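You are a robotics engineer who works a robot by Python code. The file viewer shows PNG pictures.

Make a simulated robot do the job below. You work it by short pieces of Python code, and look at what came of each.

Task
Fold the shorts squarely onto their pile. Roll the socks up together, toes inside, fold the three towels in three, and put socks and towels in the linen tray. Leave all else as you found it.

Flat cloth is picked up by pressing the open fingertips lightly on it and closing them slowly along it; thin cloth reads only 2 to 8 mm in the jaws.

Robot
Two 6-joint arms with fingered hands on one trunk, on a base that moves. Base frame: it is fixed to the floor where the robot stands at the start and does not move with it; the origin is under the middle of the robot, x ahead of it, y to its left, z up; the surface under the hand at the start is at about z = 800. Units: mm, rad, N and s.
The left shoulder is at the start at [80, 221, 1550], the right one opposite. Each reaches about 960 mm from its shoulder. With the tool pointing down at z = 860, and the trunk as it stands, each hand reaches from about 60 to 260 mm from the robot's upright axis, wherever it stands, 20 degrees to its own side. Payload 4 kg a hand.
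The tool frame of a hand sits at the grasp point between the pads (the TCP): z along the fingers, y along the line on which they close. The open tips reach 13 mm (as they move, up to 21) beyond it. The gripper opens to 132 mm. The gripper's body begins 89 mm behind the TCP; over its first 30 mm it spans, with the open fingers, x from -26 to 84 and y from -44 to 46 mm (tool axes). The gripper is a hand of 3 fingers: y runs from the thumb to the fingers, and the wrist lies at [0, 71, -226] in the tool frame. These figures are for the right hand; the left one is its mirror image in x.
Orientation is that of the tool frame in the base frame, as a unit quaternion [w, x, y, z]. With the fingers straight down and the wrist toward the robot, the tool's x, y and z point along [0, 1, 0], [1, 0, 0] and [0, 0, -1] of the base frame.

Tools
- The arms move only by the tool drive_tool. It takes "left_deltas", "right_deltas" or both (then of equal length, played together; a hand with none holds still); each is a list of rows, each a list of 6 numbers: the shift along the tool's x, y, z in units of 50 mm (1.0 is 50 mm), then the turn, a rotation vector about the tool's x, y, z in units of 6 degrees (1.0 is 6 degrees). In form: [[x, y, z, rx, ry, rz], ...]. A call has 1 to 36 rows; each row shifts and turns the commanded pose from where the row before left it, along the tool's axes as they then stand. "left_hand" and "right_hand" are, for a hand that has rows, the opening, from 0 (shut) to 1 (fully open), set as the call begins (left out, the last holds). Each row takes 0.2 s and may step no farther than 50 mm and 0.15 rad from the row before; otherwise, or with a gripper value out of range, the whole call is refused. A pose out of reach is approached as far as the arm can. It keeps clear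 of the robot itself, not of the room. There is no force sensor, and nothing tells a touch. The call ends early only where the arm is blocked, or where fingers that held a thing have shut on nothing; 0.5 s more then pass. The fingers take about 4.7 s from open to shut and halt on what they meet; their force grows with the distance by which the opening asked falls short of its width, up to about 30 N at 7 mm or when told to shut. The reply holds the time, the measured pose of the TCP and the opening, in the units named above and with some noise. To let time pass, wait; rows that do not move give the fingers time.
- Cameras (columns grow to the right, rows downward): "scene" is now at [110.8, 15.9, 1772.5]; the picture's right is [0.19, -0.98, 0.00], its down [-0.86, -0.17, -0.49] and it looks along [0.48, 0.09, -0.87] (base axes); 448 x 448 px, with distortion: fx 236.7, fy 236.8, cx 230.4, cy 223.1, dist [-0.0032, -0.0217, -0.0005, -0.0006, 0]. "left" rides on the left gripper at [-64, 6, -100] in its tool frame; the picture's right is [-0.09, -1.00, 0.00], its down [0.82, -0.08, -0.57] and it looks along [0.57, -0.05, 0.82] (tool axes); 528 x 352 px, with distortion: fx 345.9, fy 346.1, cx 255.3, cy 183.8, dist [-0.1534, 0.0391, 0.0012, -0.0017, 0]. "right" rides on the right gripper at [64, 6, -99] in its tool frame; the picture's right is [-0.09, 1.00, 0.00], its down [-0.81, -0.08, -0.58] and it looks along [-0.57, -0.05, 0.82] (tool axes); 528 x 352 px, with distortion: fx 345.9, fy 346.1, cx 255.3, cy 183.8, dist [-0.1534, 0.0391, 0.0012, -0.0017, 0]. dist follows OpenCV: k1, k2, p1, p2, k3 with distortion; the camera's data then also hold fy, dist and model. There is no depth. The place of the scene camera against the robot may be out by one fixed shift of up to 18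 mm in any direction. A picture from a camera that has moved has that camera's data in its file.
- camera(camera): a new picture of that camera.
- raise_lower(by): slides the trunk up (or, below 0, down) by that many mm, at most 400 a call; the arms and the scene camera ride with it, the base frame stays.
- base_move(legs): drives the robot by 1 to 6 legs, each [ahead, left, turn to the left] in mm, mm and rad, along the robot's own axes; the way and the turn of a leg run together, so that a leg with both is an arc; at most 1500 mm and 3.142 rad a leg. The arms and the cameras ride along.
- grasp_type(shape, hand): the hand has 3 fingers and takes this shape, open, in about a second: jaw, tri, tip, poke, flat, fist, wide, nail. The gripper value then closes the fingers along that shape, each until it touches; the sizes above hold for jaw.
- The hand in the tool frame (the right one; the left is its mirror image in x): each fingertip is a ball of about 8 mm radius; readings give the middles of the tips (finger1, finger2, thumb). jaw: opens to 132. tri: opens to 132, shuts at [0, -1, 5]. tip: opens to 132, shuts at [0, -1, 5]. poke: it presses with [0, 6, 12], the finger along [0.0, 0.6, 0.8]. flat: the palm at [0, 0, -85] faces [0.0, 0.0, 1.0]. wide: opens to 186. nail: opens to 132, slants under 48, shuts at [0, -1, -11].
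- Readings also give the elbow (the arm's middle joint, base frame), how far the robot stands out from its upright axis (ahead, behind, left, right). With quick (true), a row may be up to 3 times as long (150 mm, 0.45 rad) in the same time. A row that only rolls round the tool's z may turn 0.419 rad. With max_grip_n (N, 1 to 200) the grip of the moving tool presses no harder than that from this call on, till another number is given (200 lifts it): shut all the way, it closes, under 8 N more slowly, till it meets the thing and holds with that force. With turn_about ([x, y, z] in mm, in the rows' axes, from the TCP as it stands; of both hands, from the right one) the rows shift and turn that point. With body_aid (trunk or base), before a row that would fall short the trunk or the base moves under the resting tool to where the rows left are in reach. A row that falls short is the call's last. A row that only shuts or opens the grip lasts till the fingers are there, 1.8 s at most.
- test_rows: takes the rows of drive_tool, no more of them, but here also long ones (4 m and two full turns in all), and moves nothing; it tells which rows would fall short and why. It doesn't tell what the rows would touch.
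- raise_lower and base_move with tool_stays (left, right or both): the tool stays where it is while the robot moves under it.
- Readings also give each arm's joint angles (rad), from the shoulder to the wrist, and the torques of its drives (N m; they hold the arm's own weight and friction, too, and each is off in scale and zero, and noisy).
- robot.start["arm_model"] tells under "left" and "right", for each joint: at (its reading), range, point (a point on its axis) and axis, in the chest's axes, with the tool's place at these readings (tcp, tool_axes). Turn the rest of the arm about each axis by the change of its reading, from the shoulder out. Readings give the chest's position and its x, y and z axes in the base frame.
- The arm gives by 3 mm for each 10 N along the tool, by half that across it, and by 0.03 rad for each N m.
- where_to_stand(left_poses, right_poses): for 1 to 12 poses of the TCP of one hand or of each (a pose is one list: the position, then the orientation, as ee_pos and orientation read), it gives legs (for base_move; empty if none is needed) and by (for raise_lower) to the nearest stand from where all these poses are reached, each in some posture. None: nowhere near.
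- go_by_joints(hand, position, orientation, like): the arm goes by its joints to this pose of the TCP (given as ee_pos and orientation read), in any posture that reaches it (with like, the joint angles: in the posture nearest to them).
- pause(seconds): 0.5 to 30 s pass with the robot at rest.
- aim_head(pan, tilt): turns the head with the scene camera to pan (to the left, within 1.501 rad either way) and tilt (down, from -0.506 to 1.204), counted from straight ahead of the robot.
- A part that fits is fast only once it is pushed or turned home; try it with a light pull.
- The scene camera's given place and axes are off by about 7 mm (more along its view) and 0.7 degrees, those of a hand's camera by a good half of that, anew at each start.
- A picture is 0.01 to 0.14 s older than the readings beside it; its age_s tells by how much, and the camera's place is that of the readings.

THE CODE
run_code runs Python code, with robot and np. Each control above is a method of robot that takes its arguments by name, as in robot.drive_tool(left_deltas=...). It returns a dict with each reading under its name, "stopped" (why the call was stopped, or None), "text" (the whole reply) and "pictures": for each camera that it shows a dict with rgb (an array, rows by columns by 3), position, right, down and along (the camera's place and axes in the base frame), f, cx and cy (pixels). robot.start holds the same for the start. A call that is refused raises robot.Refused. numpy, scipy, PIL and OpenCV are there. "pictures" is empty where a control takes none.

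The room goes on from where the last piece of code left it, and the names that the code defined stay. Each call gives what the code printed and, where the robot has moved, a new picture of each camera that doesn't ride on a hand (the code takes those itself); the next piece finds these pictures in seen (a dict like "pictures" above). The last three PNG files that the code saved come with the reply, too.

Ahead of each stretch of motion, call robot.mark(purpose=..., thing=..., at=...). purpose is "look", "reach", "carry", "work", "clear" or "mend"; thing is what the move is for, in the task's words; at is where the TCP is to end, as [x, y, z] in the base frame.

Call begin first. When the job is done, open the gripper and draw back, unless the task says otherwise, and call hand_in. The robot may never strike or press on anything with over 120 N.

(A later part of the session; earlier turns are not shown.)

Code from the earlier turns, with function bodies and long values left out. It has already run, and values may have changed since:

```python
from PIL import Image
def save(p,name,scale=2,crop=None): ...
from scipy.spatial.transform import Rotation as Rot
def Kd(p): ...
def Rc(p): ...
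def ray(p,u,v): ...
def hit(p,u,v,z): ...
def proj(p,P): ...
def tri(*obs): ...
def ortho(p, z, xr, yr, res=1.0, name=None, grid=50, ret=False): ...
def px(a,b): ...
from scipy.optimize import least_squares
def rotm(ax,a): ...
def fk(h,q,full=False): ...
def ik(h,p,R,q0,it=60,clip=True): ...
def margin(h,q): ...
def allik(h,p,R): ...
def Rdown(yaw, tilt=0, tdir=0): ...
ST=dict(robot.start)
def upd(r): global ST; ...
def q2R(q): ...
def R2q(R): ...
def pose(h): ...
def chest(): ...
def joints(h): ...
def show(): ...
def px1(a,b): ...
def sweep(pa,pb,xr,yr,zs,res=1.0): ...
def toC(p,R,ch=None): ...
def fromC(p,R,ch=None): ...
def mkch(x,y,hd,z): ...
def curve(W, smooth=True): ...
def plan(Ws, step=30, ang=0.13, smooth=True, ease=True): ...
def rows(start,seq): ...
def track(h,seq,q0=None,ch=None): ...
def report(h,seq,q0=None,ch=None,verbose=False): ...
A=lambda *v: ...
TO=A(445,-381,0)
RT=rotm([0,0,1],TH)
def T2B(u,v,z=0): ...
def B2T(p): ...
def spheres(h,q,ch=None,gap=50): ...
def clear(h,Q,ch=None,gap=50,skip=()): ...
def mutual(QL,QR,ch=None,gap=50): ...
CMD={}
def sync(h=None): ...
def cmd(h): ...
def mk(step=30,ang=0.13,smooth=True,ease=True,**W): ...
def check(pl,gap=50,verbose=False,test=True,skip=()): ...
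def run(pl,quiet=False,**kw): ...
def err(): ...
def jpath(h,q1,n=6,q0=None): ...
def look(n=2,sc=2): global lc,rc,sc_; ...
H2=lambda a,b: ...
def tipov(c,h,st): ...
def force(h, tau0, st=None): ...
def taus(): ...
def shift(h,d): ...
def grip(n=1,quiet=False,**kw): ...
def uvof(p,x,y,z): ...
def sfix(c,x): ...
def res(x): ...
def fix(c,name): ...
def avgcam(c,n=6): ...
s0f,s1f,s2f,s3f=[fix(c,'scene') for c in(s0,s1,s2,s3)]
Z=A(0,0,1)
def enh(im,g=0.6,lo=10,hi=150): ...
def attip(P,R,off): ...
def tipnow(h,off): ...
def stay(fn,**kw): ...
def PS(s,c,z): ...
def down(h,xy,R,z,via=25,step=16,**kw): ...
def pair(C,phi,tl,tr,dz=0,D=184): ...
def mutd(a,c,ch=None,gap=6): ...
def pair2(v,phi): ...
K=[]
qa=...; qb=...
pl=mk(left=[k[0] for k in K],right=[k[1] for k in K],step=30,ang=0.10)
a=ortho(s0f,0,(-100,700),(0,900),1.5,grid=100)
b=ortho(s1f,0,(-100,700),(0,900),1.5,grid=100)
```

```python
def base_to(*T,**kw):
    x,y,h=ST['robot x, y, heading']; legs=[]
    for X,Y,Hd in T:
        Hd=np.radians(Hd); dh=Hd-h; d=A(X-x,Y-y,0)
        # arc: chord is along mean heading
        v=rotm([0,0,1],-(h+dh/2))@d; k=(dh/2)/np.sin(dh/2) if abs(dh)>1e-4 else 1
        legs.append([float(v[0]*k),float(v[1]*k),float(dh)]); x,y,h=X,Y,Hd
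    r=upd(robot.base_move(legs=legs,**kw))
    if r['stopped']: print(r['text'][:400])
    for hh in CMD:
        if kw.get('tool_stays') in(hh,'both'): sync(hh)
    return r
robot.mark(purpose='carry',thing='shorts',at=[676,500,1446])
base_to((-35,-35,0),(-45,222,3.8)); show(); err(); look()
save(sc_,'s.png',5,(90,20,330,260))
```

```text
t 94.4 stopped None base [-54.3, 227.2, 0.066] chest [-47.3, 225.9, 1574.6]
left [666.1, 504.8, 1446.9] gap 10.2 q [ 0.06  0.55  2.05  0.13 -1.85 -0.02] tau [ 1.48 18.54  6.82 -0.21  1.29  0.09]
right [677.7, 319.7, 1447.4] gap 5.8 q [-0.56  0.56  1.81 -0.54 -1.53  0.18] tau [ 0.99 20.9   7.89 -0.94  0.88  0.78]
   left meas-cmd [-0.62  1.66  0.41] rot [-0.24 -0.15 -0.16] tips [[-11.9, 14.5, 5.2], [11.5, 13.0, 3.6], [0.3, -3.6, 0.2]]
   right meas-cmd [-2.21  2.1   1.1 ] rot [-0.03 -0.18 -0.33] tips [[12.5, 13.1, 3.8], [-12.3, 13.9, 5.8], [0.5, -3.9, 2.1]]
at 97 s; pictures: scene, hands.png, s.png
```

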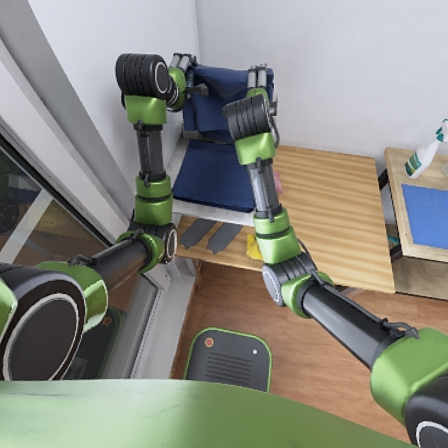

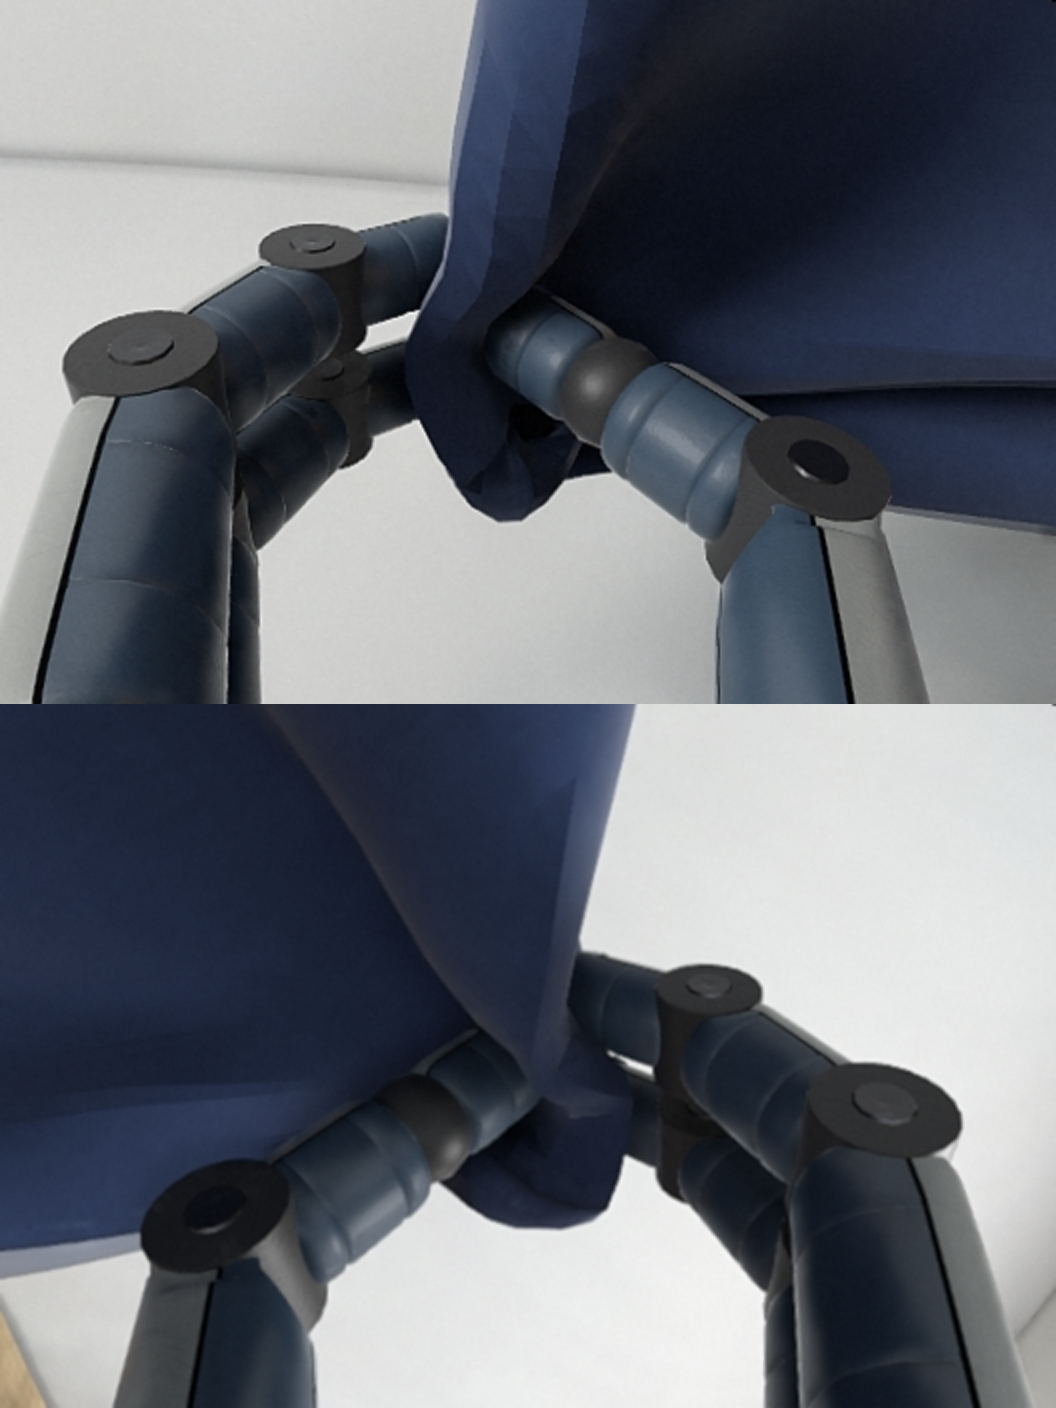

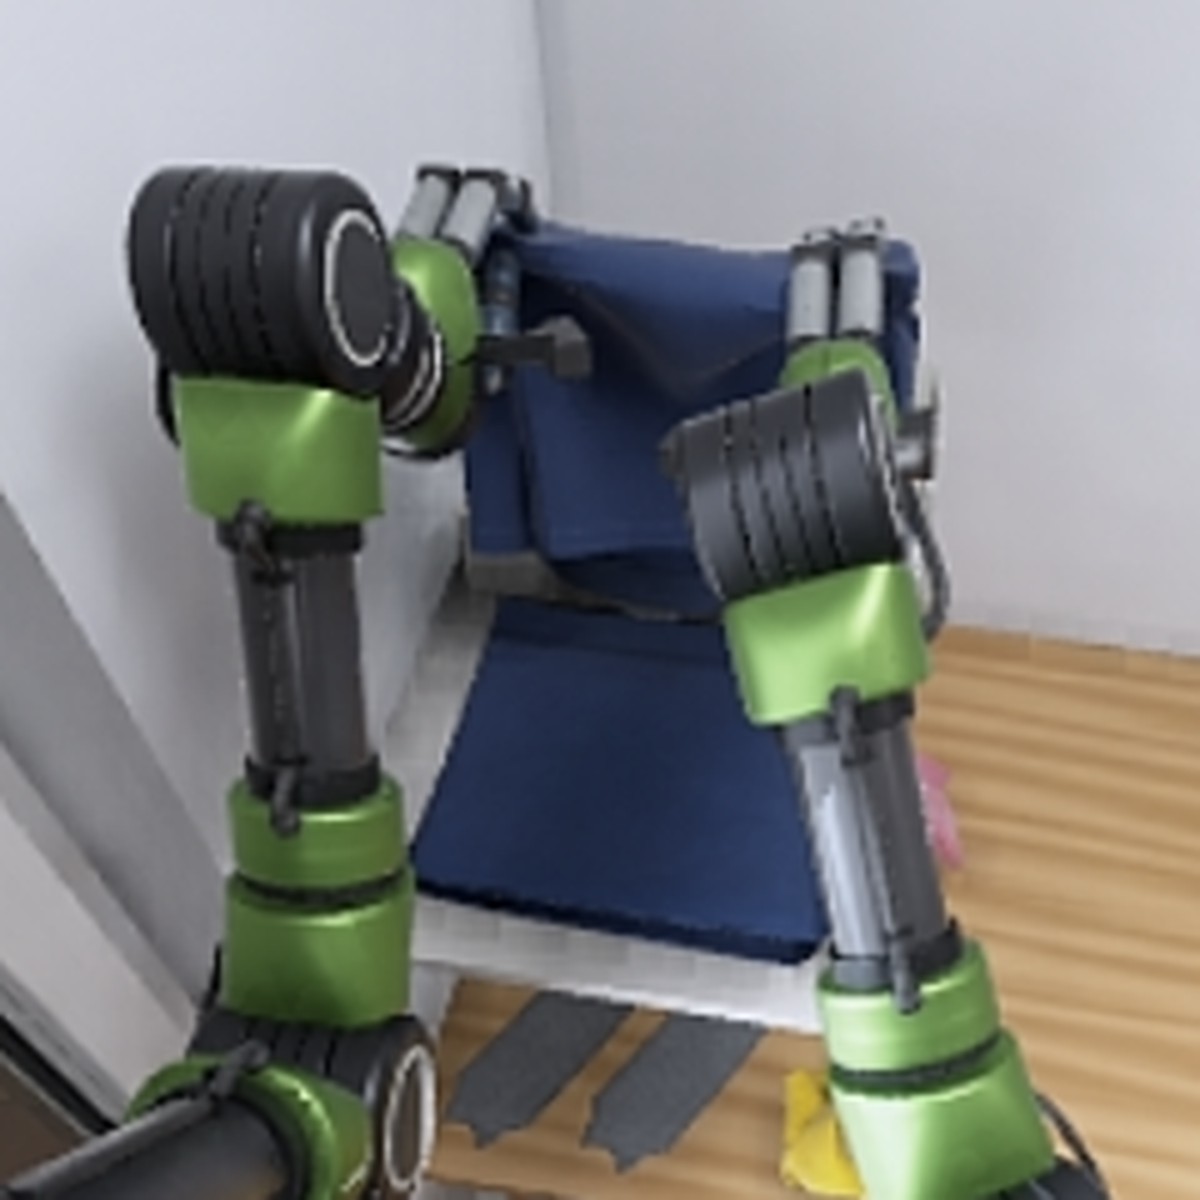

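```python
s6=sc_
def px5(a,b,x0=90,y0=20,k=5): return (x0+(a+.5)/k-.5,y0+(b+.5)/k-.5)
print('pileFL',tri((s6,*px5(411,867)),(s0f,*px(134,549)),(s1f,*px1(29,650))))
print('pileBL',tri((s6,*px5(497,597)),(s0f,*px(245,313)),(s1f,*px1(176,392))))
def hitx(p,u,v,x0):
    r=ray(p,u,v);o=np.array(p['position']); n=RT[:,0]; t=(x0-(o-TO)@n)/(r@n); return o+t*r
print('TCP',B2T(pose('left')[0]),B2T(pose('right')[0]))
for n,ab in dict(hemL=(470,553),hem2L=(545,558),hem2mid=(690,545),waistL=(575,590),waistmid=(715,617),topR=(918,290),topL=(497,240)).items():
    print(n,[B2T(hitx(s6,*px5(*ab),u)).round() for u in (280,300,330)])
for n,P in dict(FL=(464,551),BL=(730,569),FR=(481,272),notch=(664,252),WR=(744,380)).items(): print(n,B2T(A(*P)))
s_=dict(s6); s_['rgb']=enh(s_['rgb'],0.8,10,170); save(s_,'s.png',8,(160,50,300,220))
_=ortho(s6,1152,(380,900),(180,660),0.6,'o.png')
```

```text
pileFL (array([ 457.57,  536.89, 1163.51]), [4.9, 4.1, 1.2])
pileBL (array([ 725.56,  571.29, 1153.75]), [1.4, 1.4, 2.0])
TCP [ 279.32  869.2  1446.9 ] [ 278.63  683.74 1447.4 ]
hemL [array([ 280.,  919., 1249.]), array([ 300.,  928., 1232.]), array([ 330.,  941., 1206.])]
hem2L [array([ 280.,  867., 1254.]), array([ 300.,  874., 1236.]), array([ 330.,  884., 1210.])]
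hem2mid [array([ 280.,  768., 1279.]), array([ 300.,  772., 1263.]), array([ 330.,  778., 1238.])]
waistL [array([ 280.,  848., 1230.]), array([ 300.,  855., 1212.]), array([ 330.,  865., 1184.])]
waistmid [array([ 280.,  751., 1223.]), array([ 300.,  754., 1204.]), array([ 330.,  759., 1177.])]
topR [array([ 280.,  649., 1453.]), array([ 300.,  649., 1442.]), array([ 330.,  649., 1426.])]
topL [array([ 280.,  869., 1455.]), array([ 300.,  876., 1444.]), array([ 330.,  887., 1428.])]
FL [ 80.73 928.69   0.  ]
BL [347.33 929.02   0.  ]
FR [ 79.2  649.18   0.  ]
notch [260.47 617.09   0.  ]
WR [348.78 739.51   0.  ]
at 97 s; pictures: s.png, o.png
```

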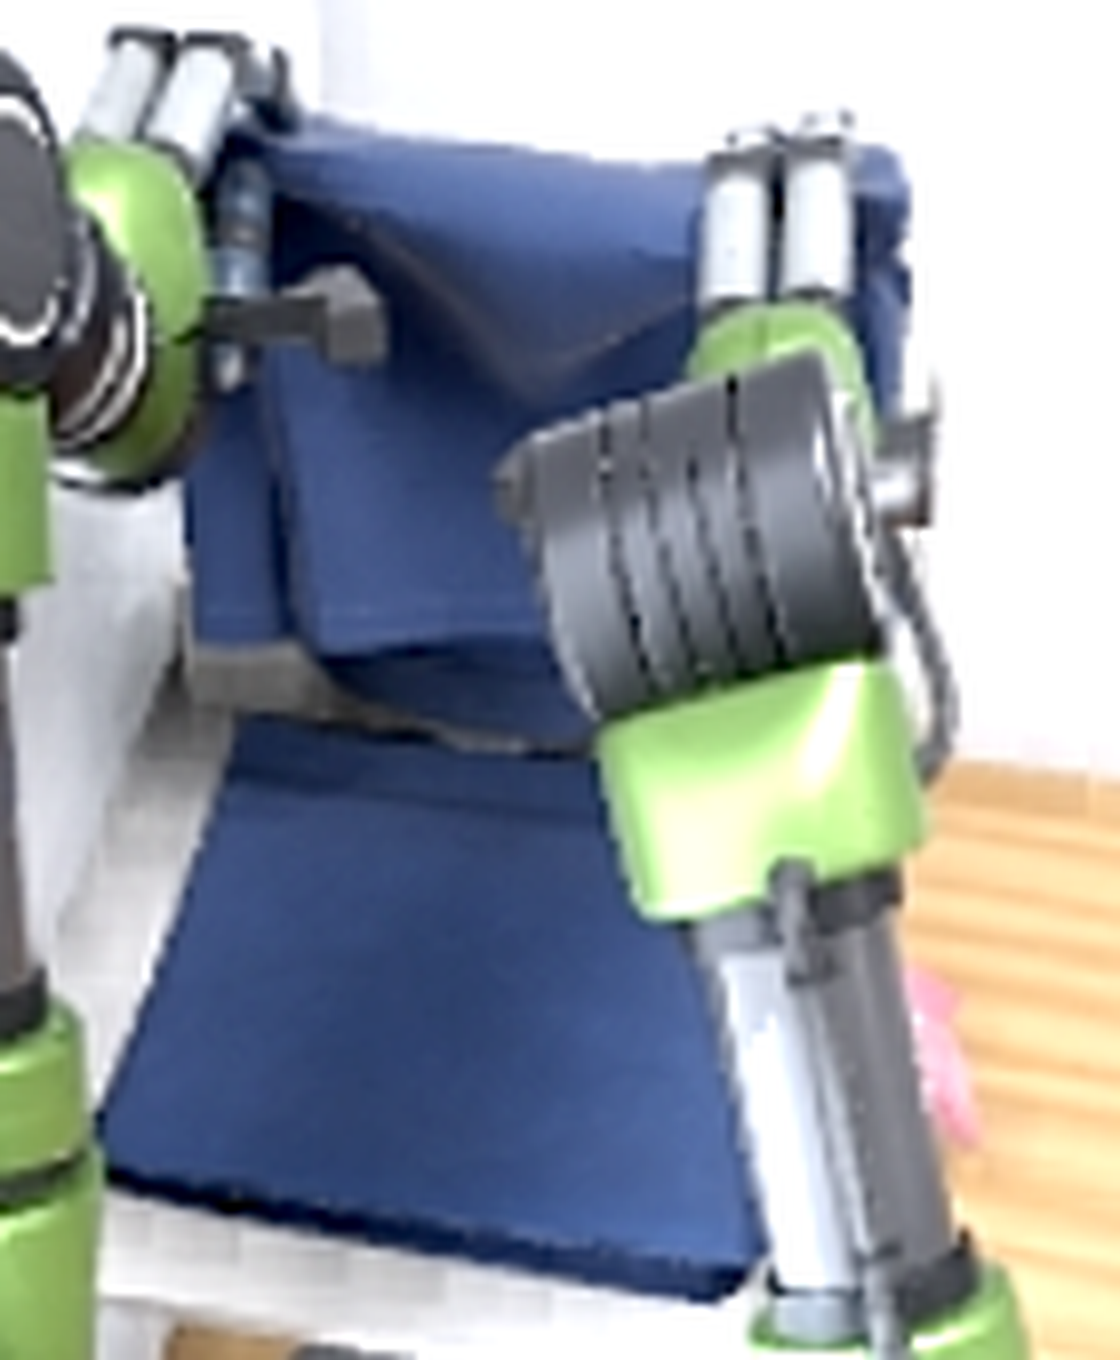

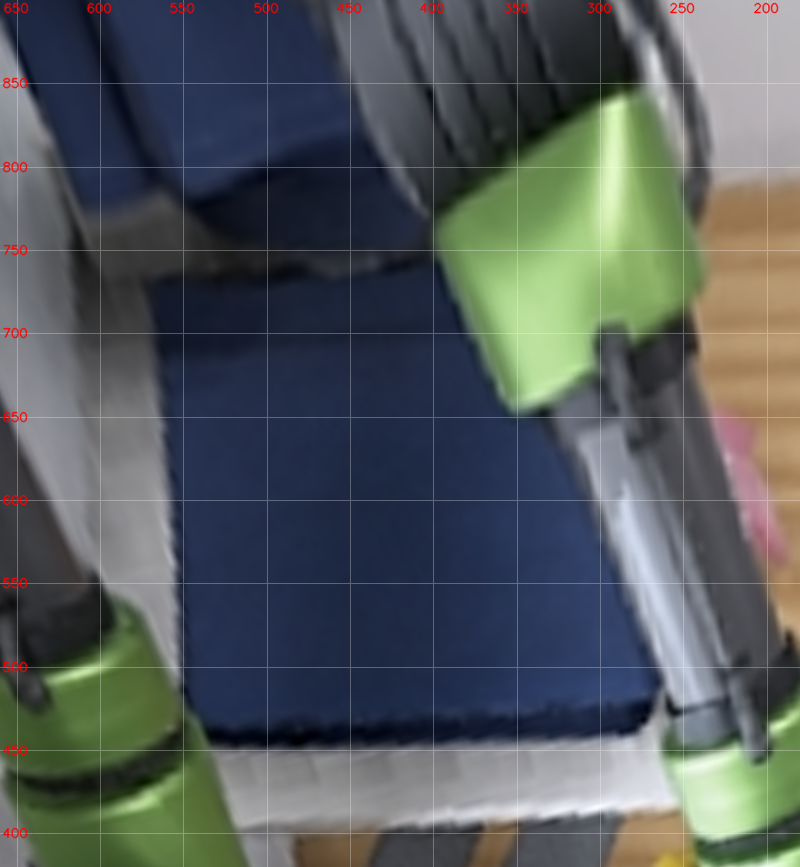

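```python
RL0,RR0=cmd('left')[1],cmd('right')[1]
ay=RT[:,1]
def lay(u,z,dl,dr,vl=876,vr=690):
    return (T2B(u,vl,z),rotm(ay,np.radians(dl))@RL0),(T2B(u,vr,z),rotm(ay,np.radians(dr))@RR0)
KK=[lay(322,1415,2,6),lay(302,1362,4,12),lay(232,1305,6,16),lay(160,1247,10,21),lay(118,1208,14,25),lay(98,1186,17,27)]
pl=mk(left=[k[0] for k in KK],right=[k[1] for k in KK],step=18); Q=check(pl,gap=6)
pl=mk(left=[k[0] for k in KK[:3]],right=[k[1] for k in KK[:3]],step=18)
if max(track(h,pl[h])[1].max() for h in pl)<1e-3:
    robot.mark(purpose='carry',thing='shorts',at=list(KK[-1][0][0]))
    run(pl); look()
    s_=dict(sc_); s_['rgb']=enh(s_['rgb'],0.8,10,190); save(s_,'s.png',7,(140,70,310,250))
```

```text
left n 23 maxerr 0.0000 minmargin 0.18@0 maxdq 0.06 q_end [ 0.12 -0.13  2.25  0.13 -1.68 -0.1 ]
  clear left {'shelf/tip': (44, 'tip', 22), 'pile/tip': (13, 'tip', 22), 'shelf': (35, 'hand5', 22), 'lwall': (49, 'wrist', 22), 'pile': (19, 'hand5', 21)}
right n 23 maxerr 0.0000 minmargin 0.27@22 maxdq 0.06 q_end [-0.75  0.11  1.96 -0.4  -1.74  0.44]
  clear right {'shelf/tip': (44, 'tip', 22), 'pile/tip': (13, 'tip', 22), 'shelf': (33, 'hand5', 22), 'pile': (17, 'hand5', 21)}
  mutual (30, 'hand7', 'hand7', 16)
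  test: every row is in reach
left fingertips at the last pose, as now bent (base frame): [[495.0, 489.0, 1198.0], [493.0, 513.0, 1195.0], [483.0, 500.0, 1182.0]]
right fingertips at the last pose, as now bent (base frame): [[501.0, 332.0, 1195.0], [508.0, 309.0, 1199.0], [496.0, 316.0, 1182.0]]
t 100.4 stopped None base [-54.3, 227.2, 0.066] chest [-48.3, 227.2, 1574.6]
left [617.7, 509.8, 1305.7] gap 10.2 q [ 0.09  0.25  2.08  0.13 -1.7  -0.07] tau [ 0.13 14.03  8.09 -0.19  0.91  0.15]
right [628.4, 325.5, 1306.1] gap 5.8 q [-0.61  0.4   1.81 -0.45 -1.64  0.27] tau [ 1.25 16.81  8.06 -0.63  0.48  0.55]
   left meas-cmd [-0.73  1.35  0.7 ] rot [ 0.08 -0.1  -0.13] tips [[-11.9, 14.5, 5.2], [11.5, 13.0, 3.6], [-0.1, -4.1, 0.9]]
   right meas-cmd [-2.36  2.64  1.1 ] rot [-0.14 -0.54 -0.14] tips [[12.2, 12.0, 3.5], [-12.3, 13.8, 5.0], [0.5, -3.9, 2.1]]
at 100 s; pictures: scene, hands.png, s.png
```

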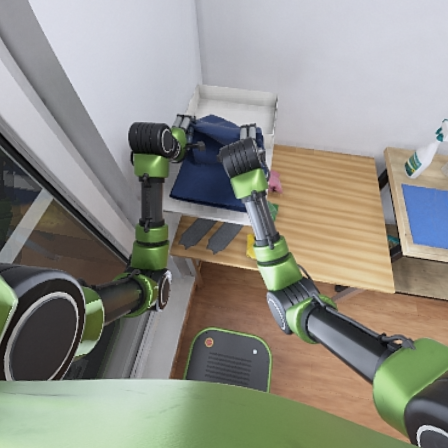

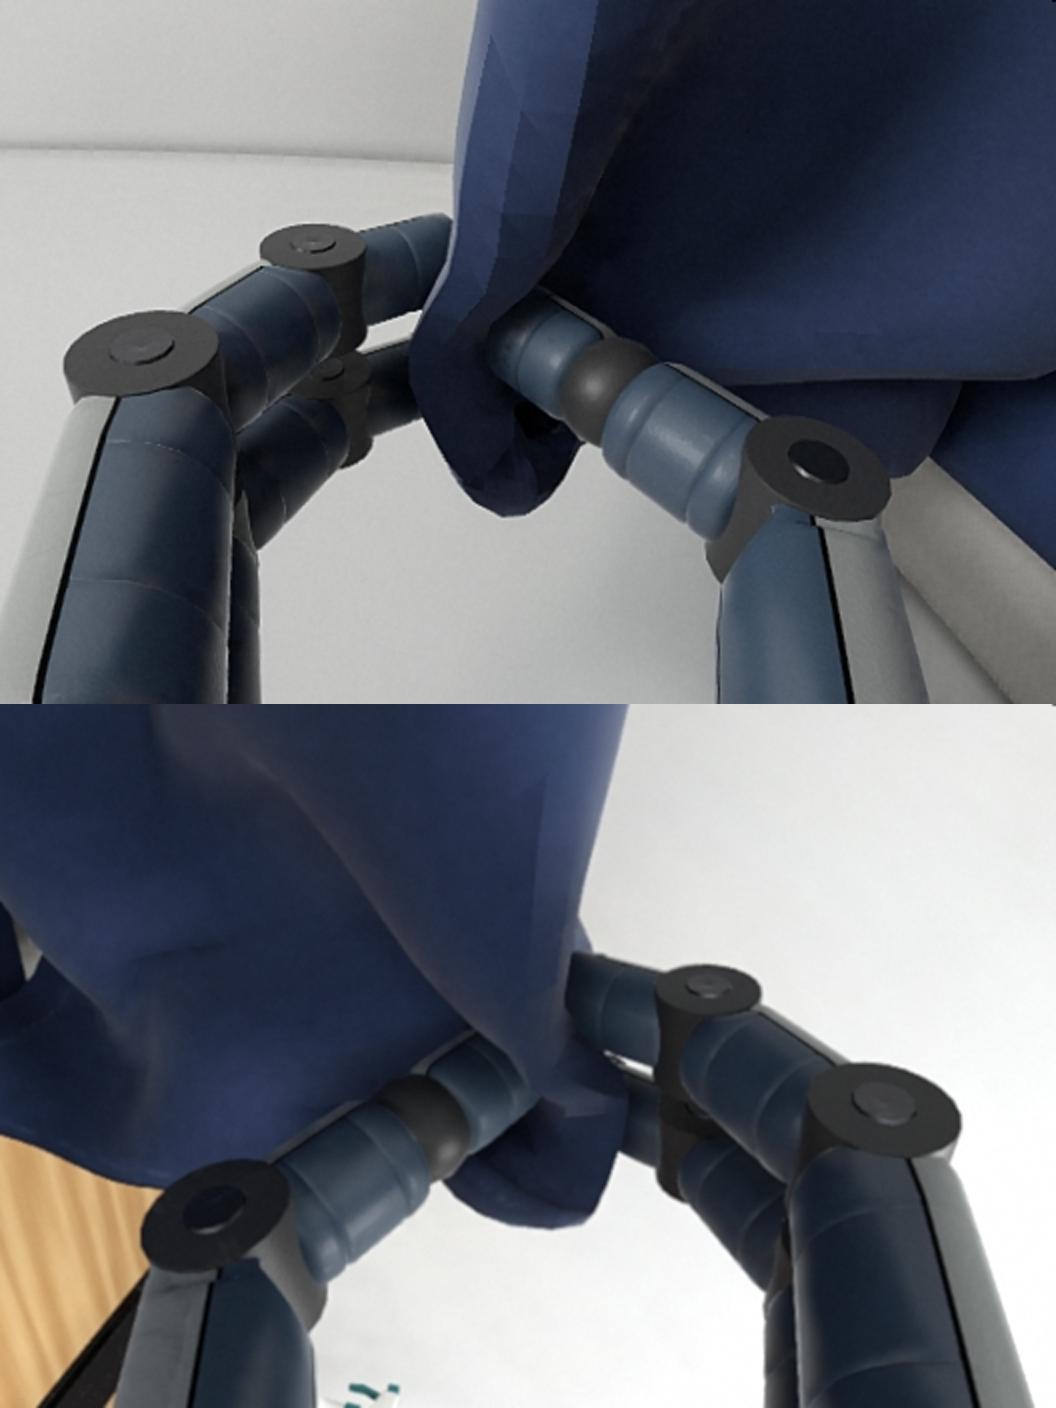

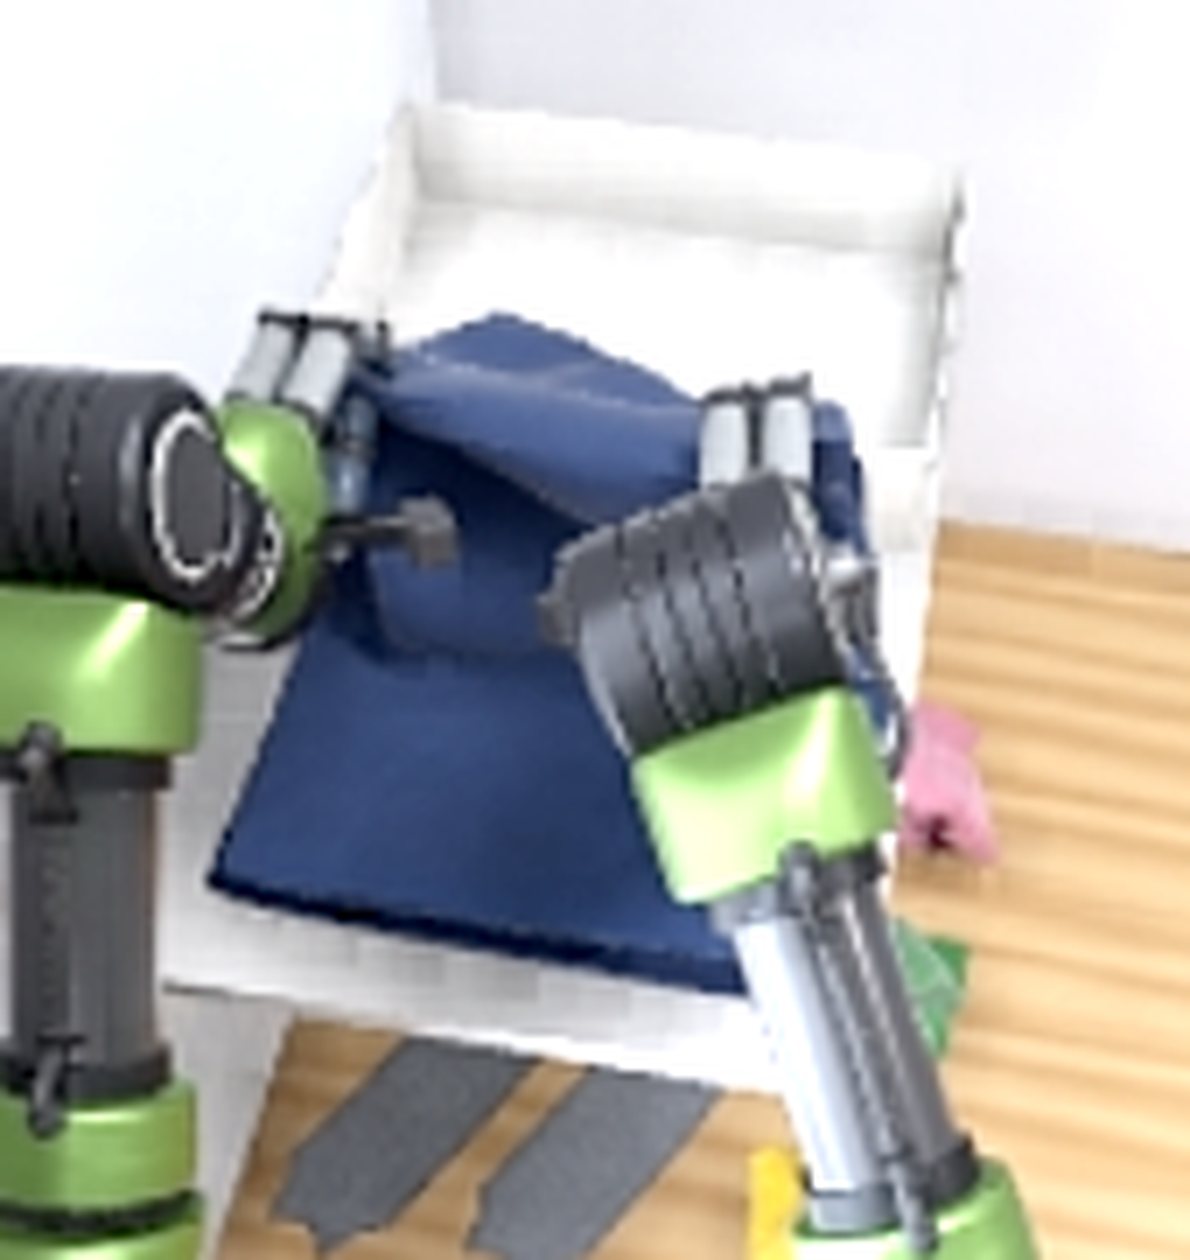

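```python
pl=mk(left=[k[0] for k in KK[3:]],right=[k[1] for k in KK[3:]],step=18)
run(pl); look()
s_=dict(sc_); s_['rgb']=enh(s_['rgb'],0.8,10,190); save(s_,'s.png',7,(140,70,310,250))
_=ortho(s_,1170,(380,900),(180,660),0.6,'o.png')
```

```text
t 103.4 stopped None base [-54.3, 227.2, 0.066] chest [-49.5, 226.8, 1574.7]
left [483.8, 499.8, 1186.8] gap 10.2 q [ 0.12 -0.14  2.26  0.13 -1.68 -0.1 ] tau [ 0.53  5.11  8.16 -0.04  0.56  0.05]
right [495.6, 316.3, 1186.1] gap 5.8 q [-0.76  0.11  1.96 -0.41 -1.74  0.45] tau [ 0.34 12.61  8.22 -0.42  0.13  0.5 ]
   left meas-cmd [-0.93  0.23  0.8 ] rot [-0.17 -0.14 -0.08] tips [[-11.9, 14.5, 5.2], [11.5, 13.0, 3.6], [0.0, -5.8, 1.2]]
   right meas-cmd [-1.46  2.32  0.1 ] rot [-0.29 -0.18 -0.37] tips [[12.2, 12.0, 3.5], [-12.3, 13.8, 5.0], [0.5, -3.9, 2.1]]
at 103 s; pictures: scene, hands.png, s.png, o.png
```

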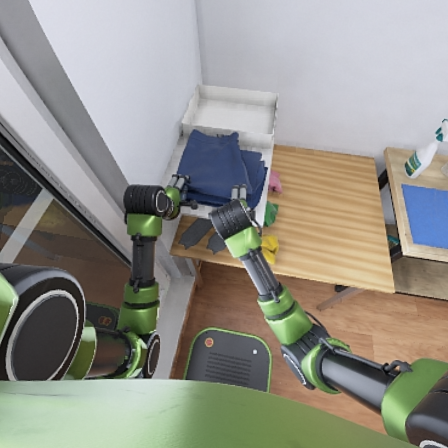

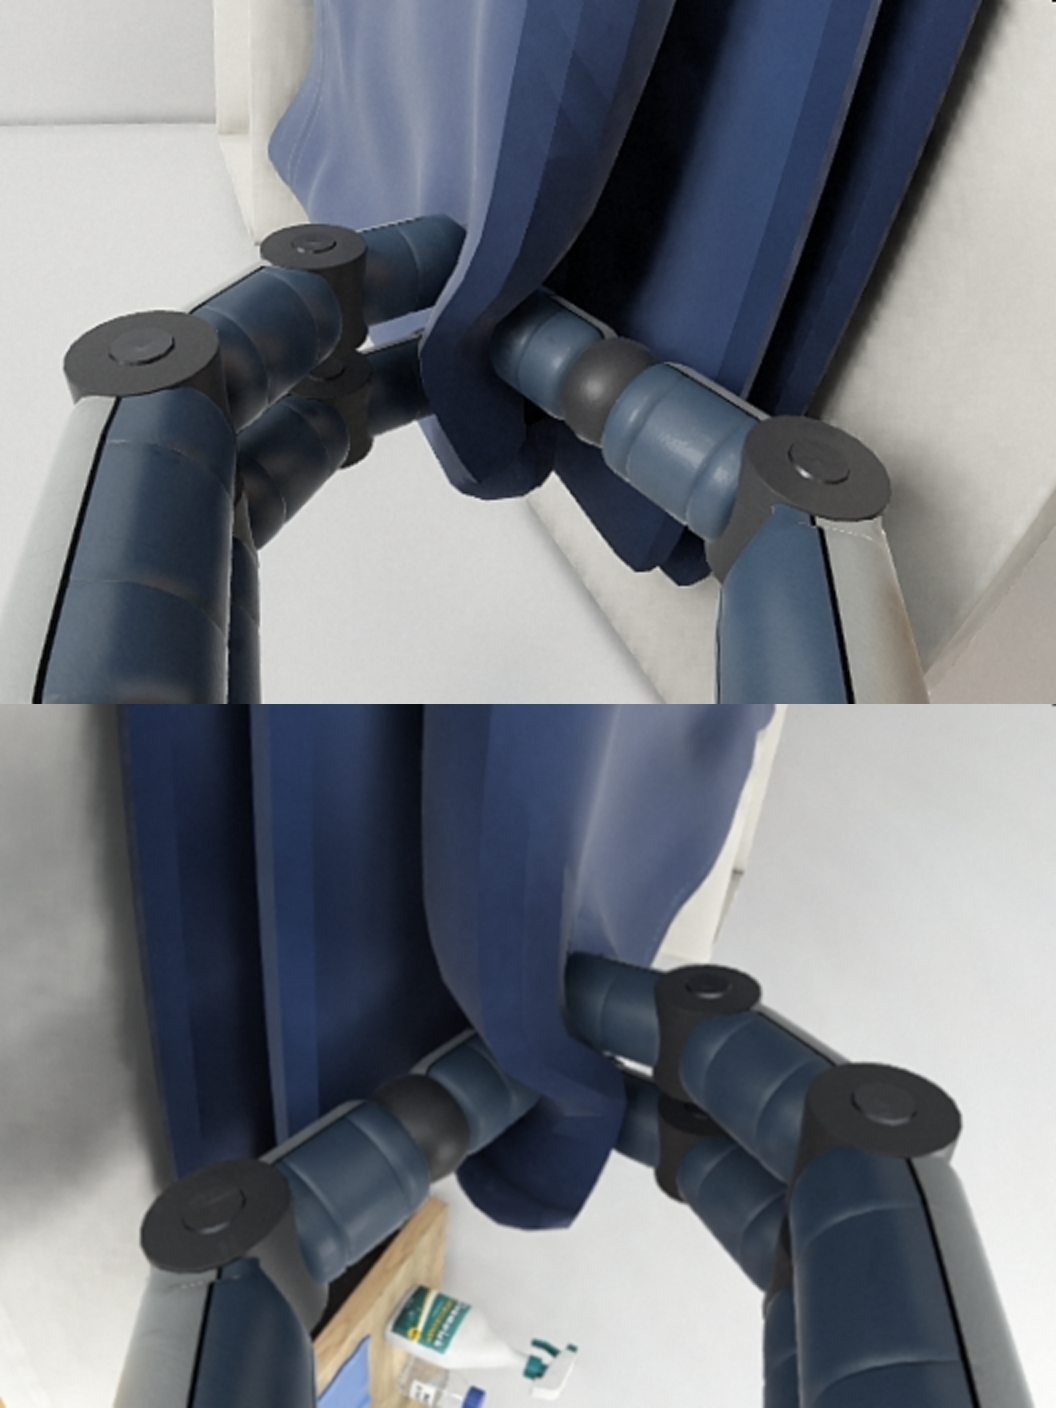

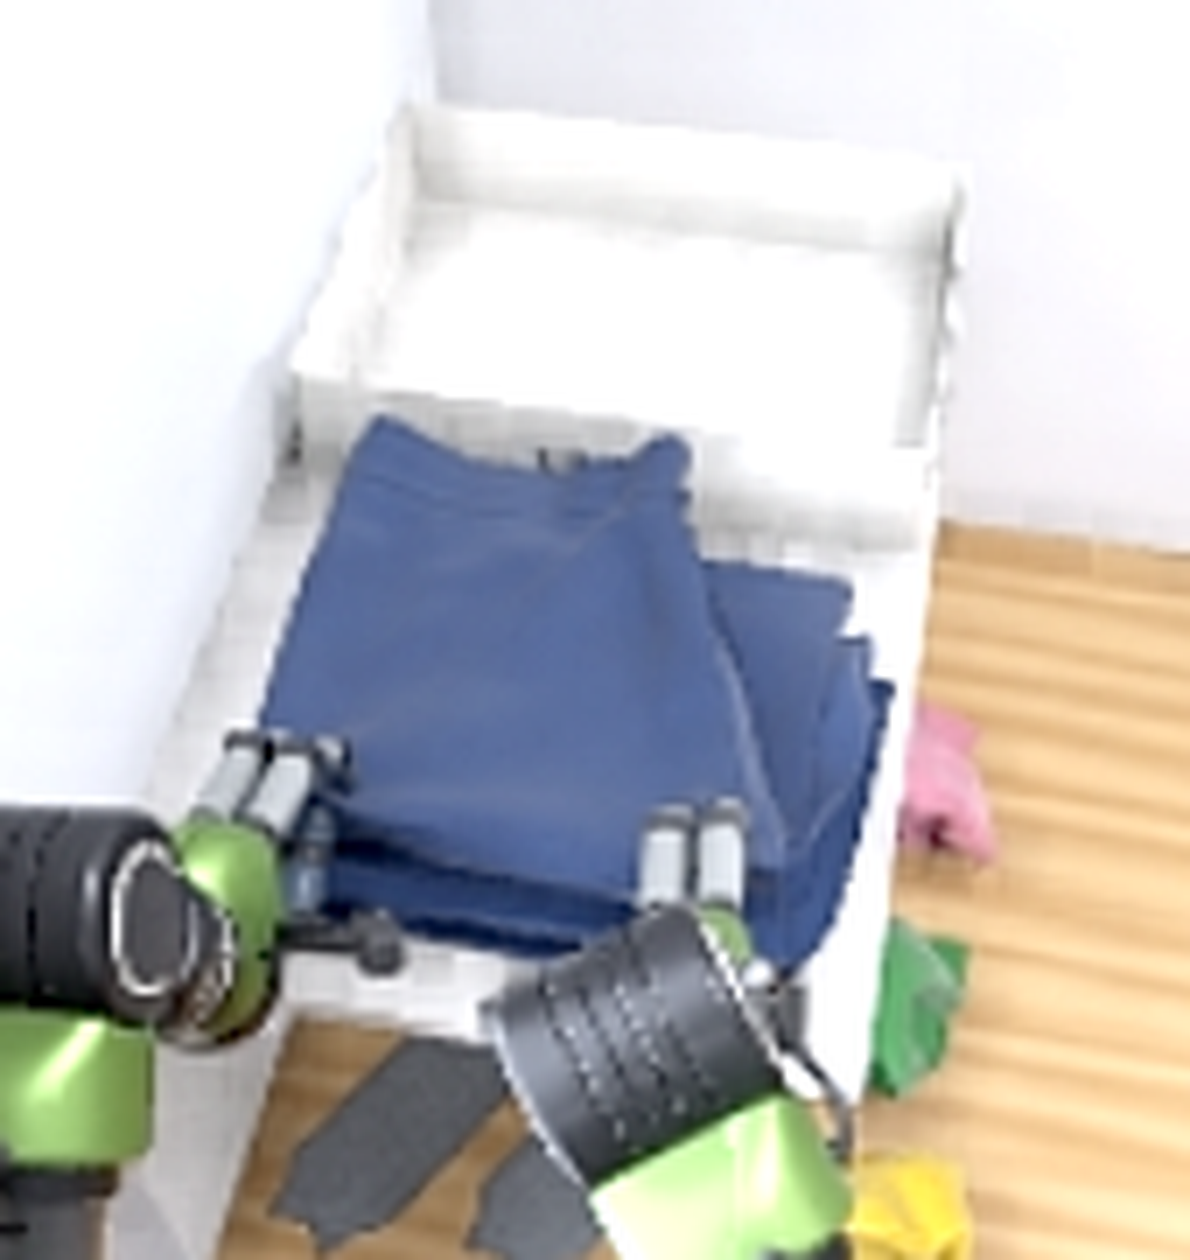

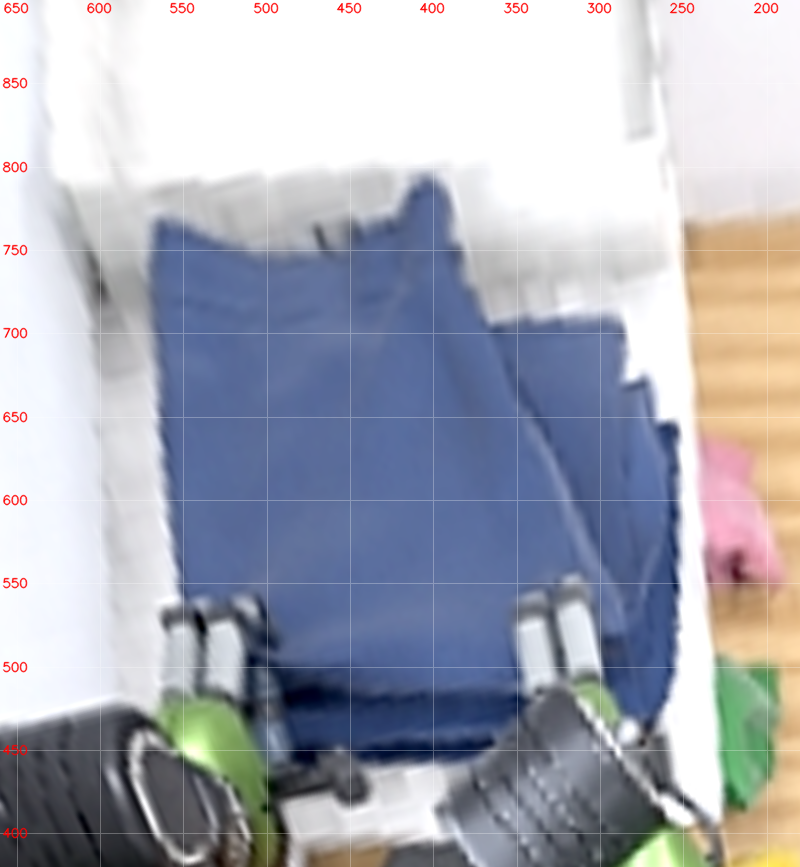

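```python
k=lay(82,1181,17,27,877,689)
run(mk(left=[k[0]],right=[k[1]],step=8),quiet=True); look()
s_=dict(sc_); s_['rgb']=enh(s_['rgb'],0.8,10,190)
_=ortho(s_,1170,(380,900),(180,660),0.6,'o.png')
```

```text
at 105 s; pictures: scene, hands.png, o.png
```

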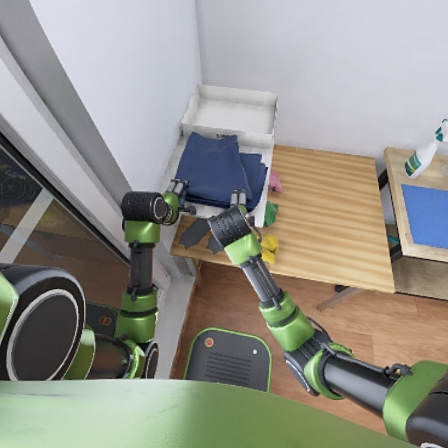

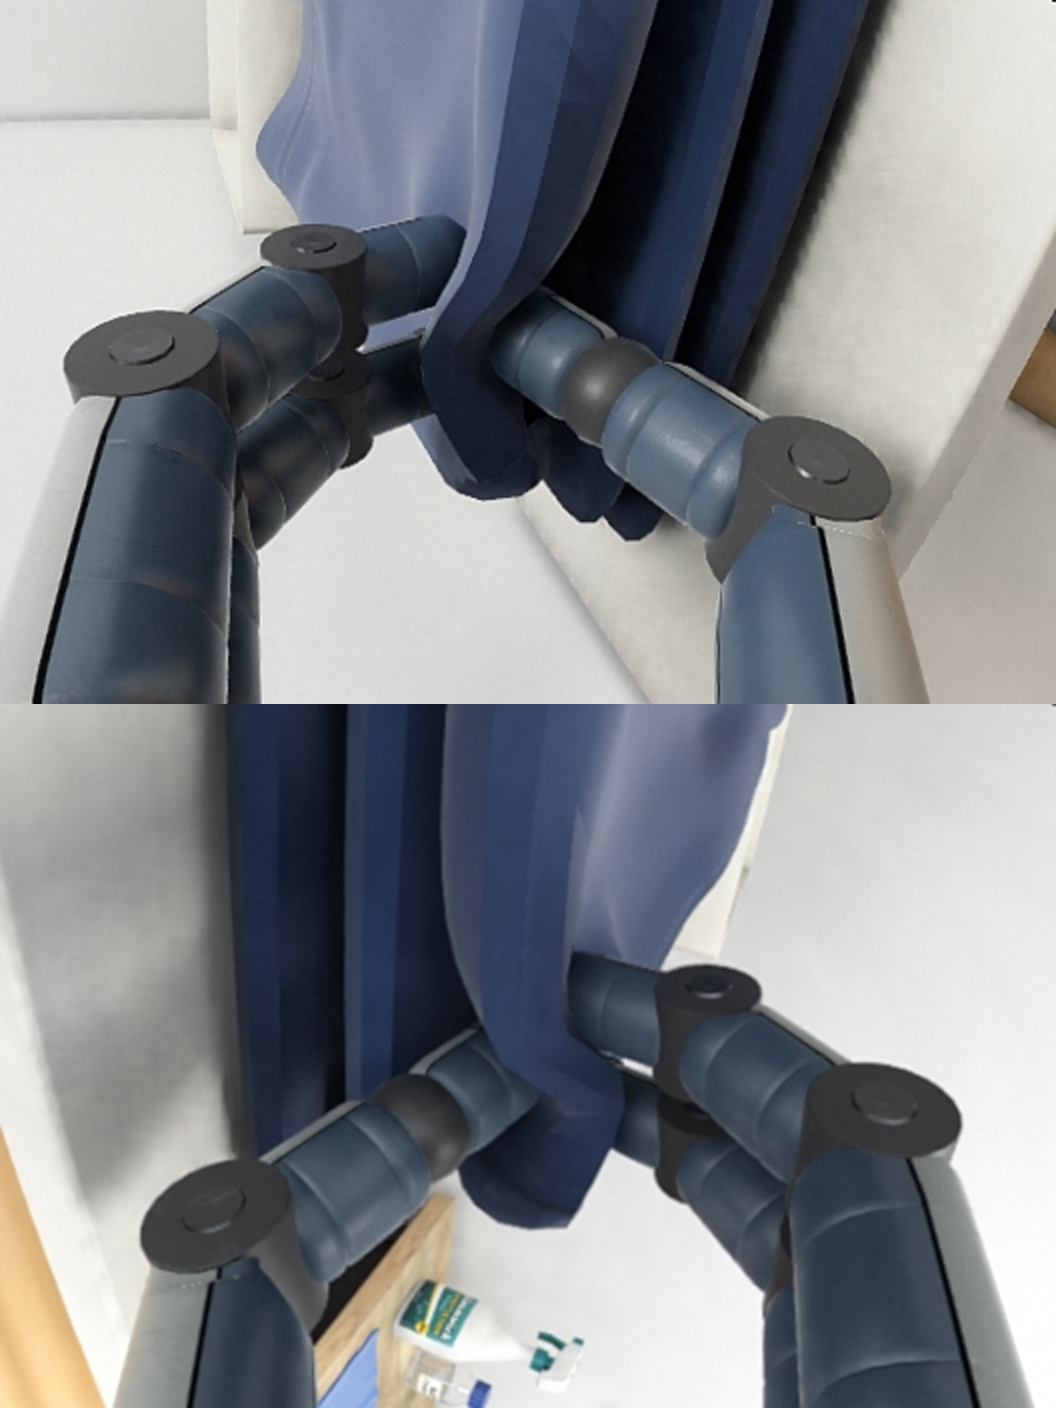

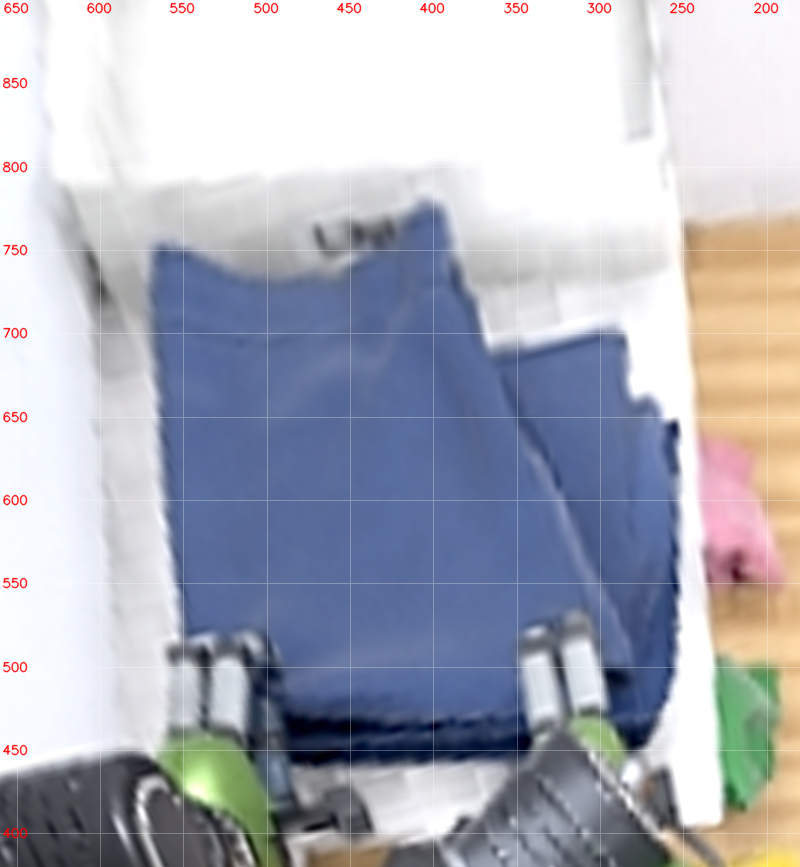

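```python
robot.mark(purpose='clear',thing='shorts',at=list(T2B(-20,870,1190)))
k1=lay(82,1184,17,27,877,689); 
pl={h:[k1[i]]*4 for i,h in enumerate(('left','right'))}
k2=lay(50,1186,17,27,877,689); k3=lay(-15,1190,17,27,870,680)
p2=plan(dict(left=[k1[0],k2[0],k3[0]],right=[k1[1],k2[1],k3[1]]),step=16)
for h in pl: pl[h]+=p2[h]
Q=check(pl,gap=25)
run(pl,left_hand=0.28,right_hand=0.28); look()
s_=dict(sc_); s_['rgb']=enh(s_['rgb'],0.8,10,190); save(s_,'s.png',7,(140,70,310,280))
_=ortho(s_,1170,(380,900),(180,660),0.6,'o.png')
```

```text
left n 12 maxerr 0.0001 minmargin 0.05@11 maxdq 0.04 q_end [ 0.15 -0.46  2.51  0.14 -1.63 -0.14]
  clear left {'shelf/tip': (33, 'tip', 0), 'pile/tip': (2, 'tip', 0), 'shelf': (27, 'hand5', 0), 'lwall': (47, 'wrist', 4), 'pile': (35, 'hand5', 0)}
right n 12 maxerr 0.0000 minmargin 0.16@11 maxdq 0.03 q_end [-0.97 -0.09  2.2  -0.47 -1.85  0.6 ]
  clear right {'shelf/tip': (33, 'tip', 0), 'pile/tip': (2, 'tip', 0), 'shelf': (26, 'hand5', 3), 'pile': (33, 'hand5', 0)}
  mutual (33, 'hand7', 'hand7', 6)
  test: every row is in reach
left fingertips at the last pose, as now bent (base frame): [[382.0, 476.0, 1202.0], [380.0, 500.0, 1200.0], [371.0, 487.0, 1185.0]]
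right fingertips at the last pose, as now bent (base frame): [[389.0, 315.0, 1197.0], [395.0, 292.0, 1203.0], [384.0, 299.0, 1185.0]]
t 108.0 stopped None base [-54.3, 227.2, 0.066] chest [-51.5, 226.3, 1574.7]
left [370.6, 486.7, 1190.9] gap 37.4 q [ 0.15 -0.47  2.52  0.14 -1.62 -0.15] tau [ 0.21 -0.97  7.87  0.26  0.69 -0.04]
right [382.9, 299.0, 1190.3] gap 37.7 q [-0.99 -0.09  2.2  -0.48 -1.86  0.61] tau [ 0.53  8.38  7.56 -0.47  0.39  0.5 ]
   left meas-cmd [-1.77  0.61  0.9 ] rot [-0.1  -0.07 -0.03] tips [[-11.2, 27.4, 4.9], [12.1, 26.7, 4.8], [0.0, -28.5, 4.4]]
   right meas-cmd [-2.07  2.49  0.3 ] rot [-0.23 -0.1  -0.32] tips [[12.4, 27.1, 4.5], [-11.8, 27.5, 5.2], [-0.2, -28.0, 4.0]]
at 108 s; pictures: scene, hands.png, s.png, o.png
```

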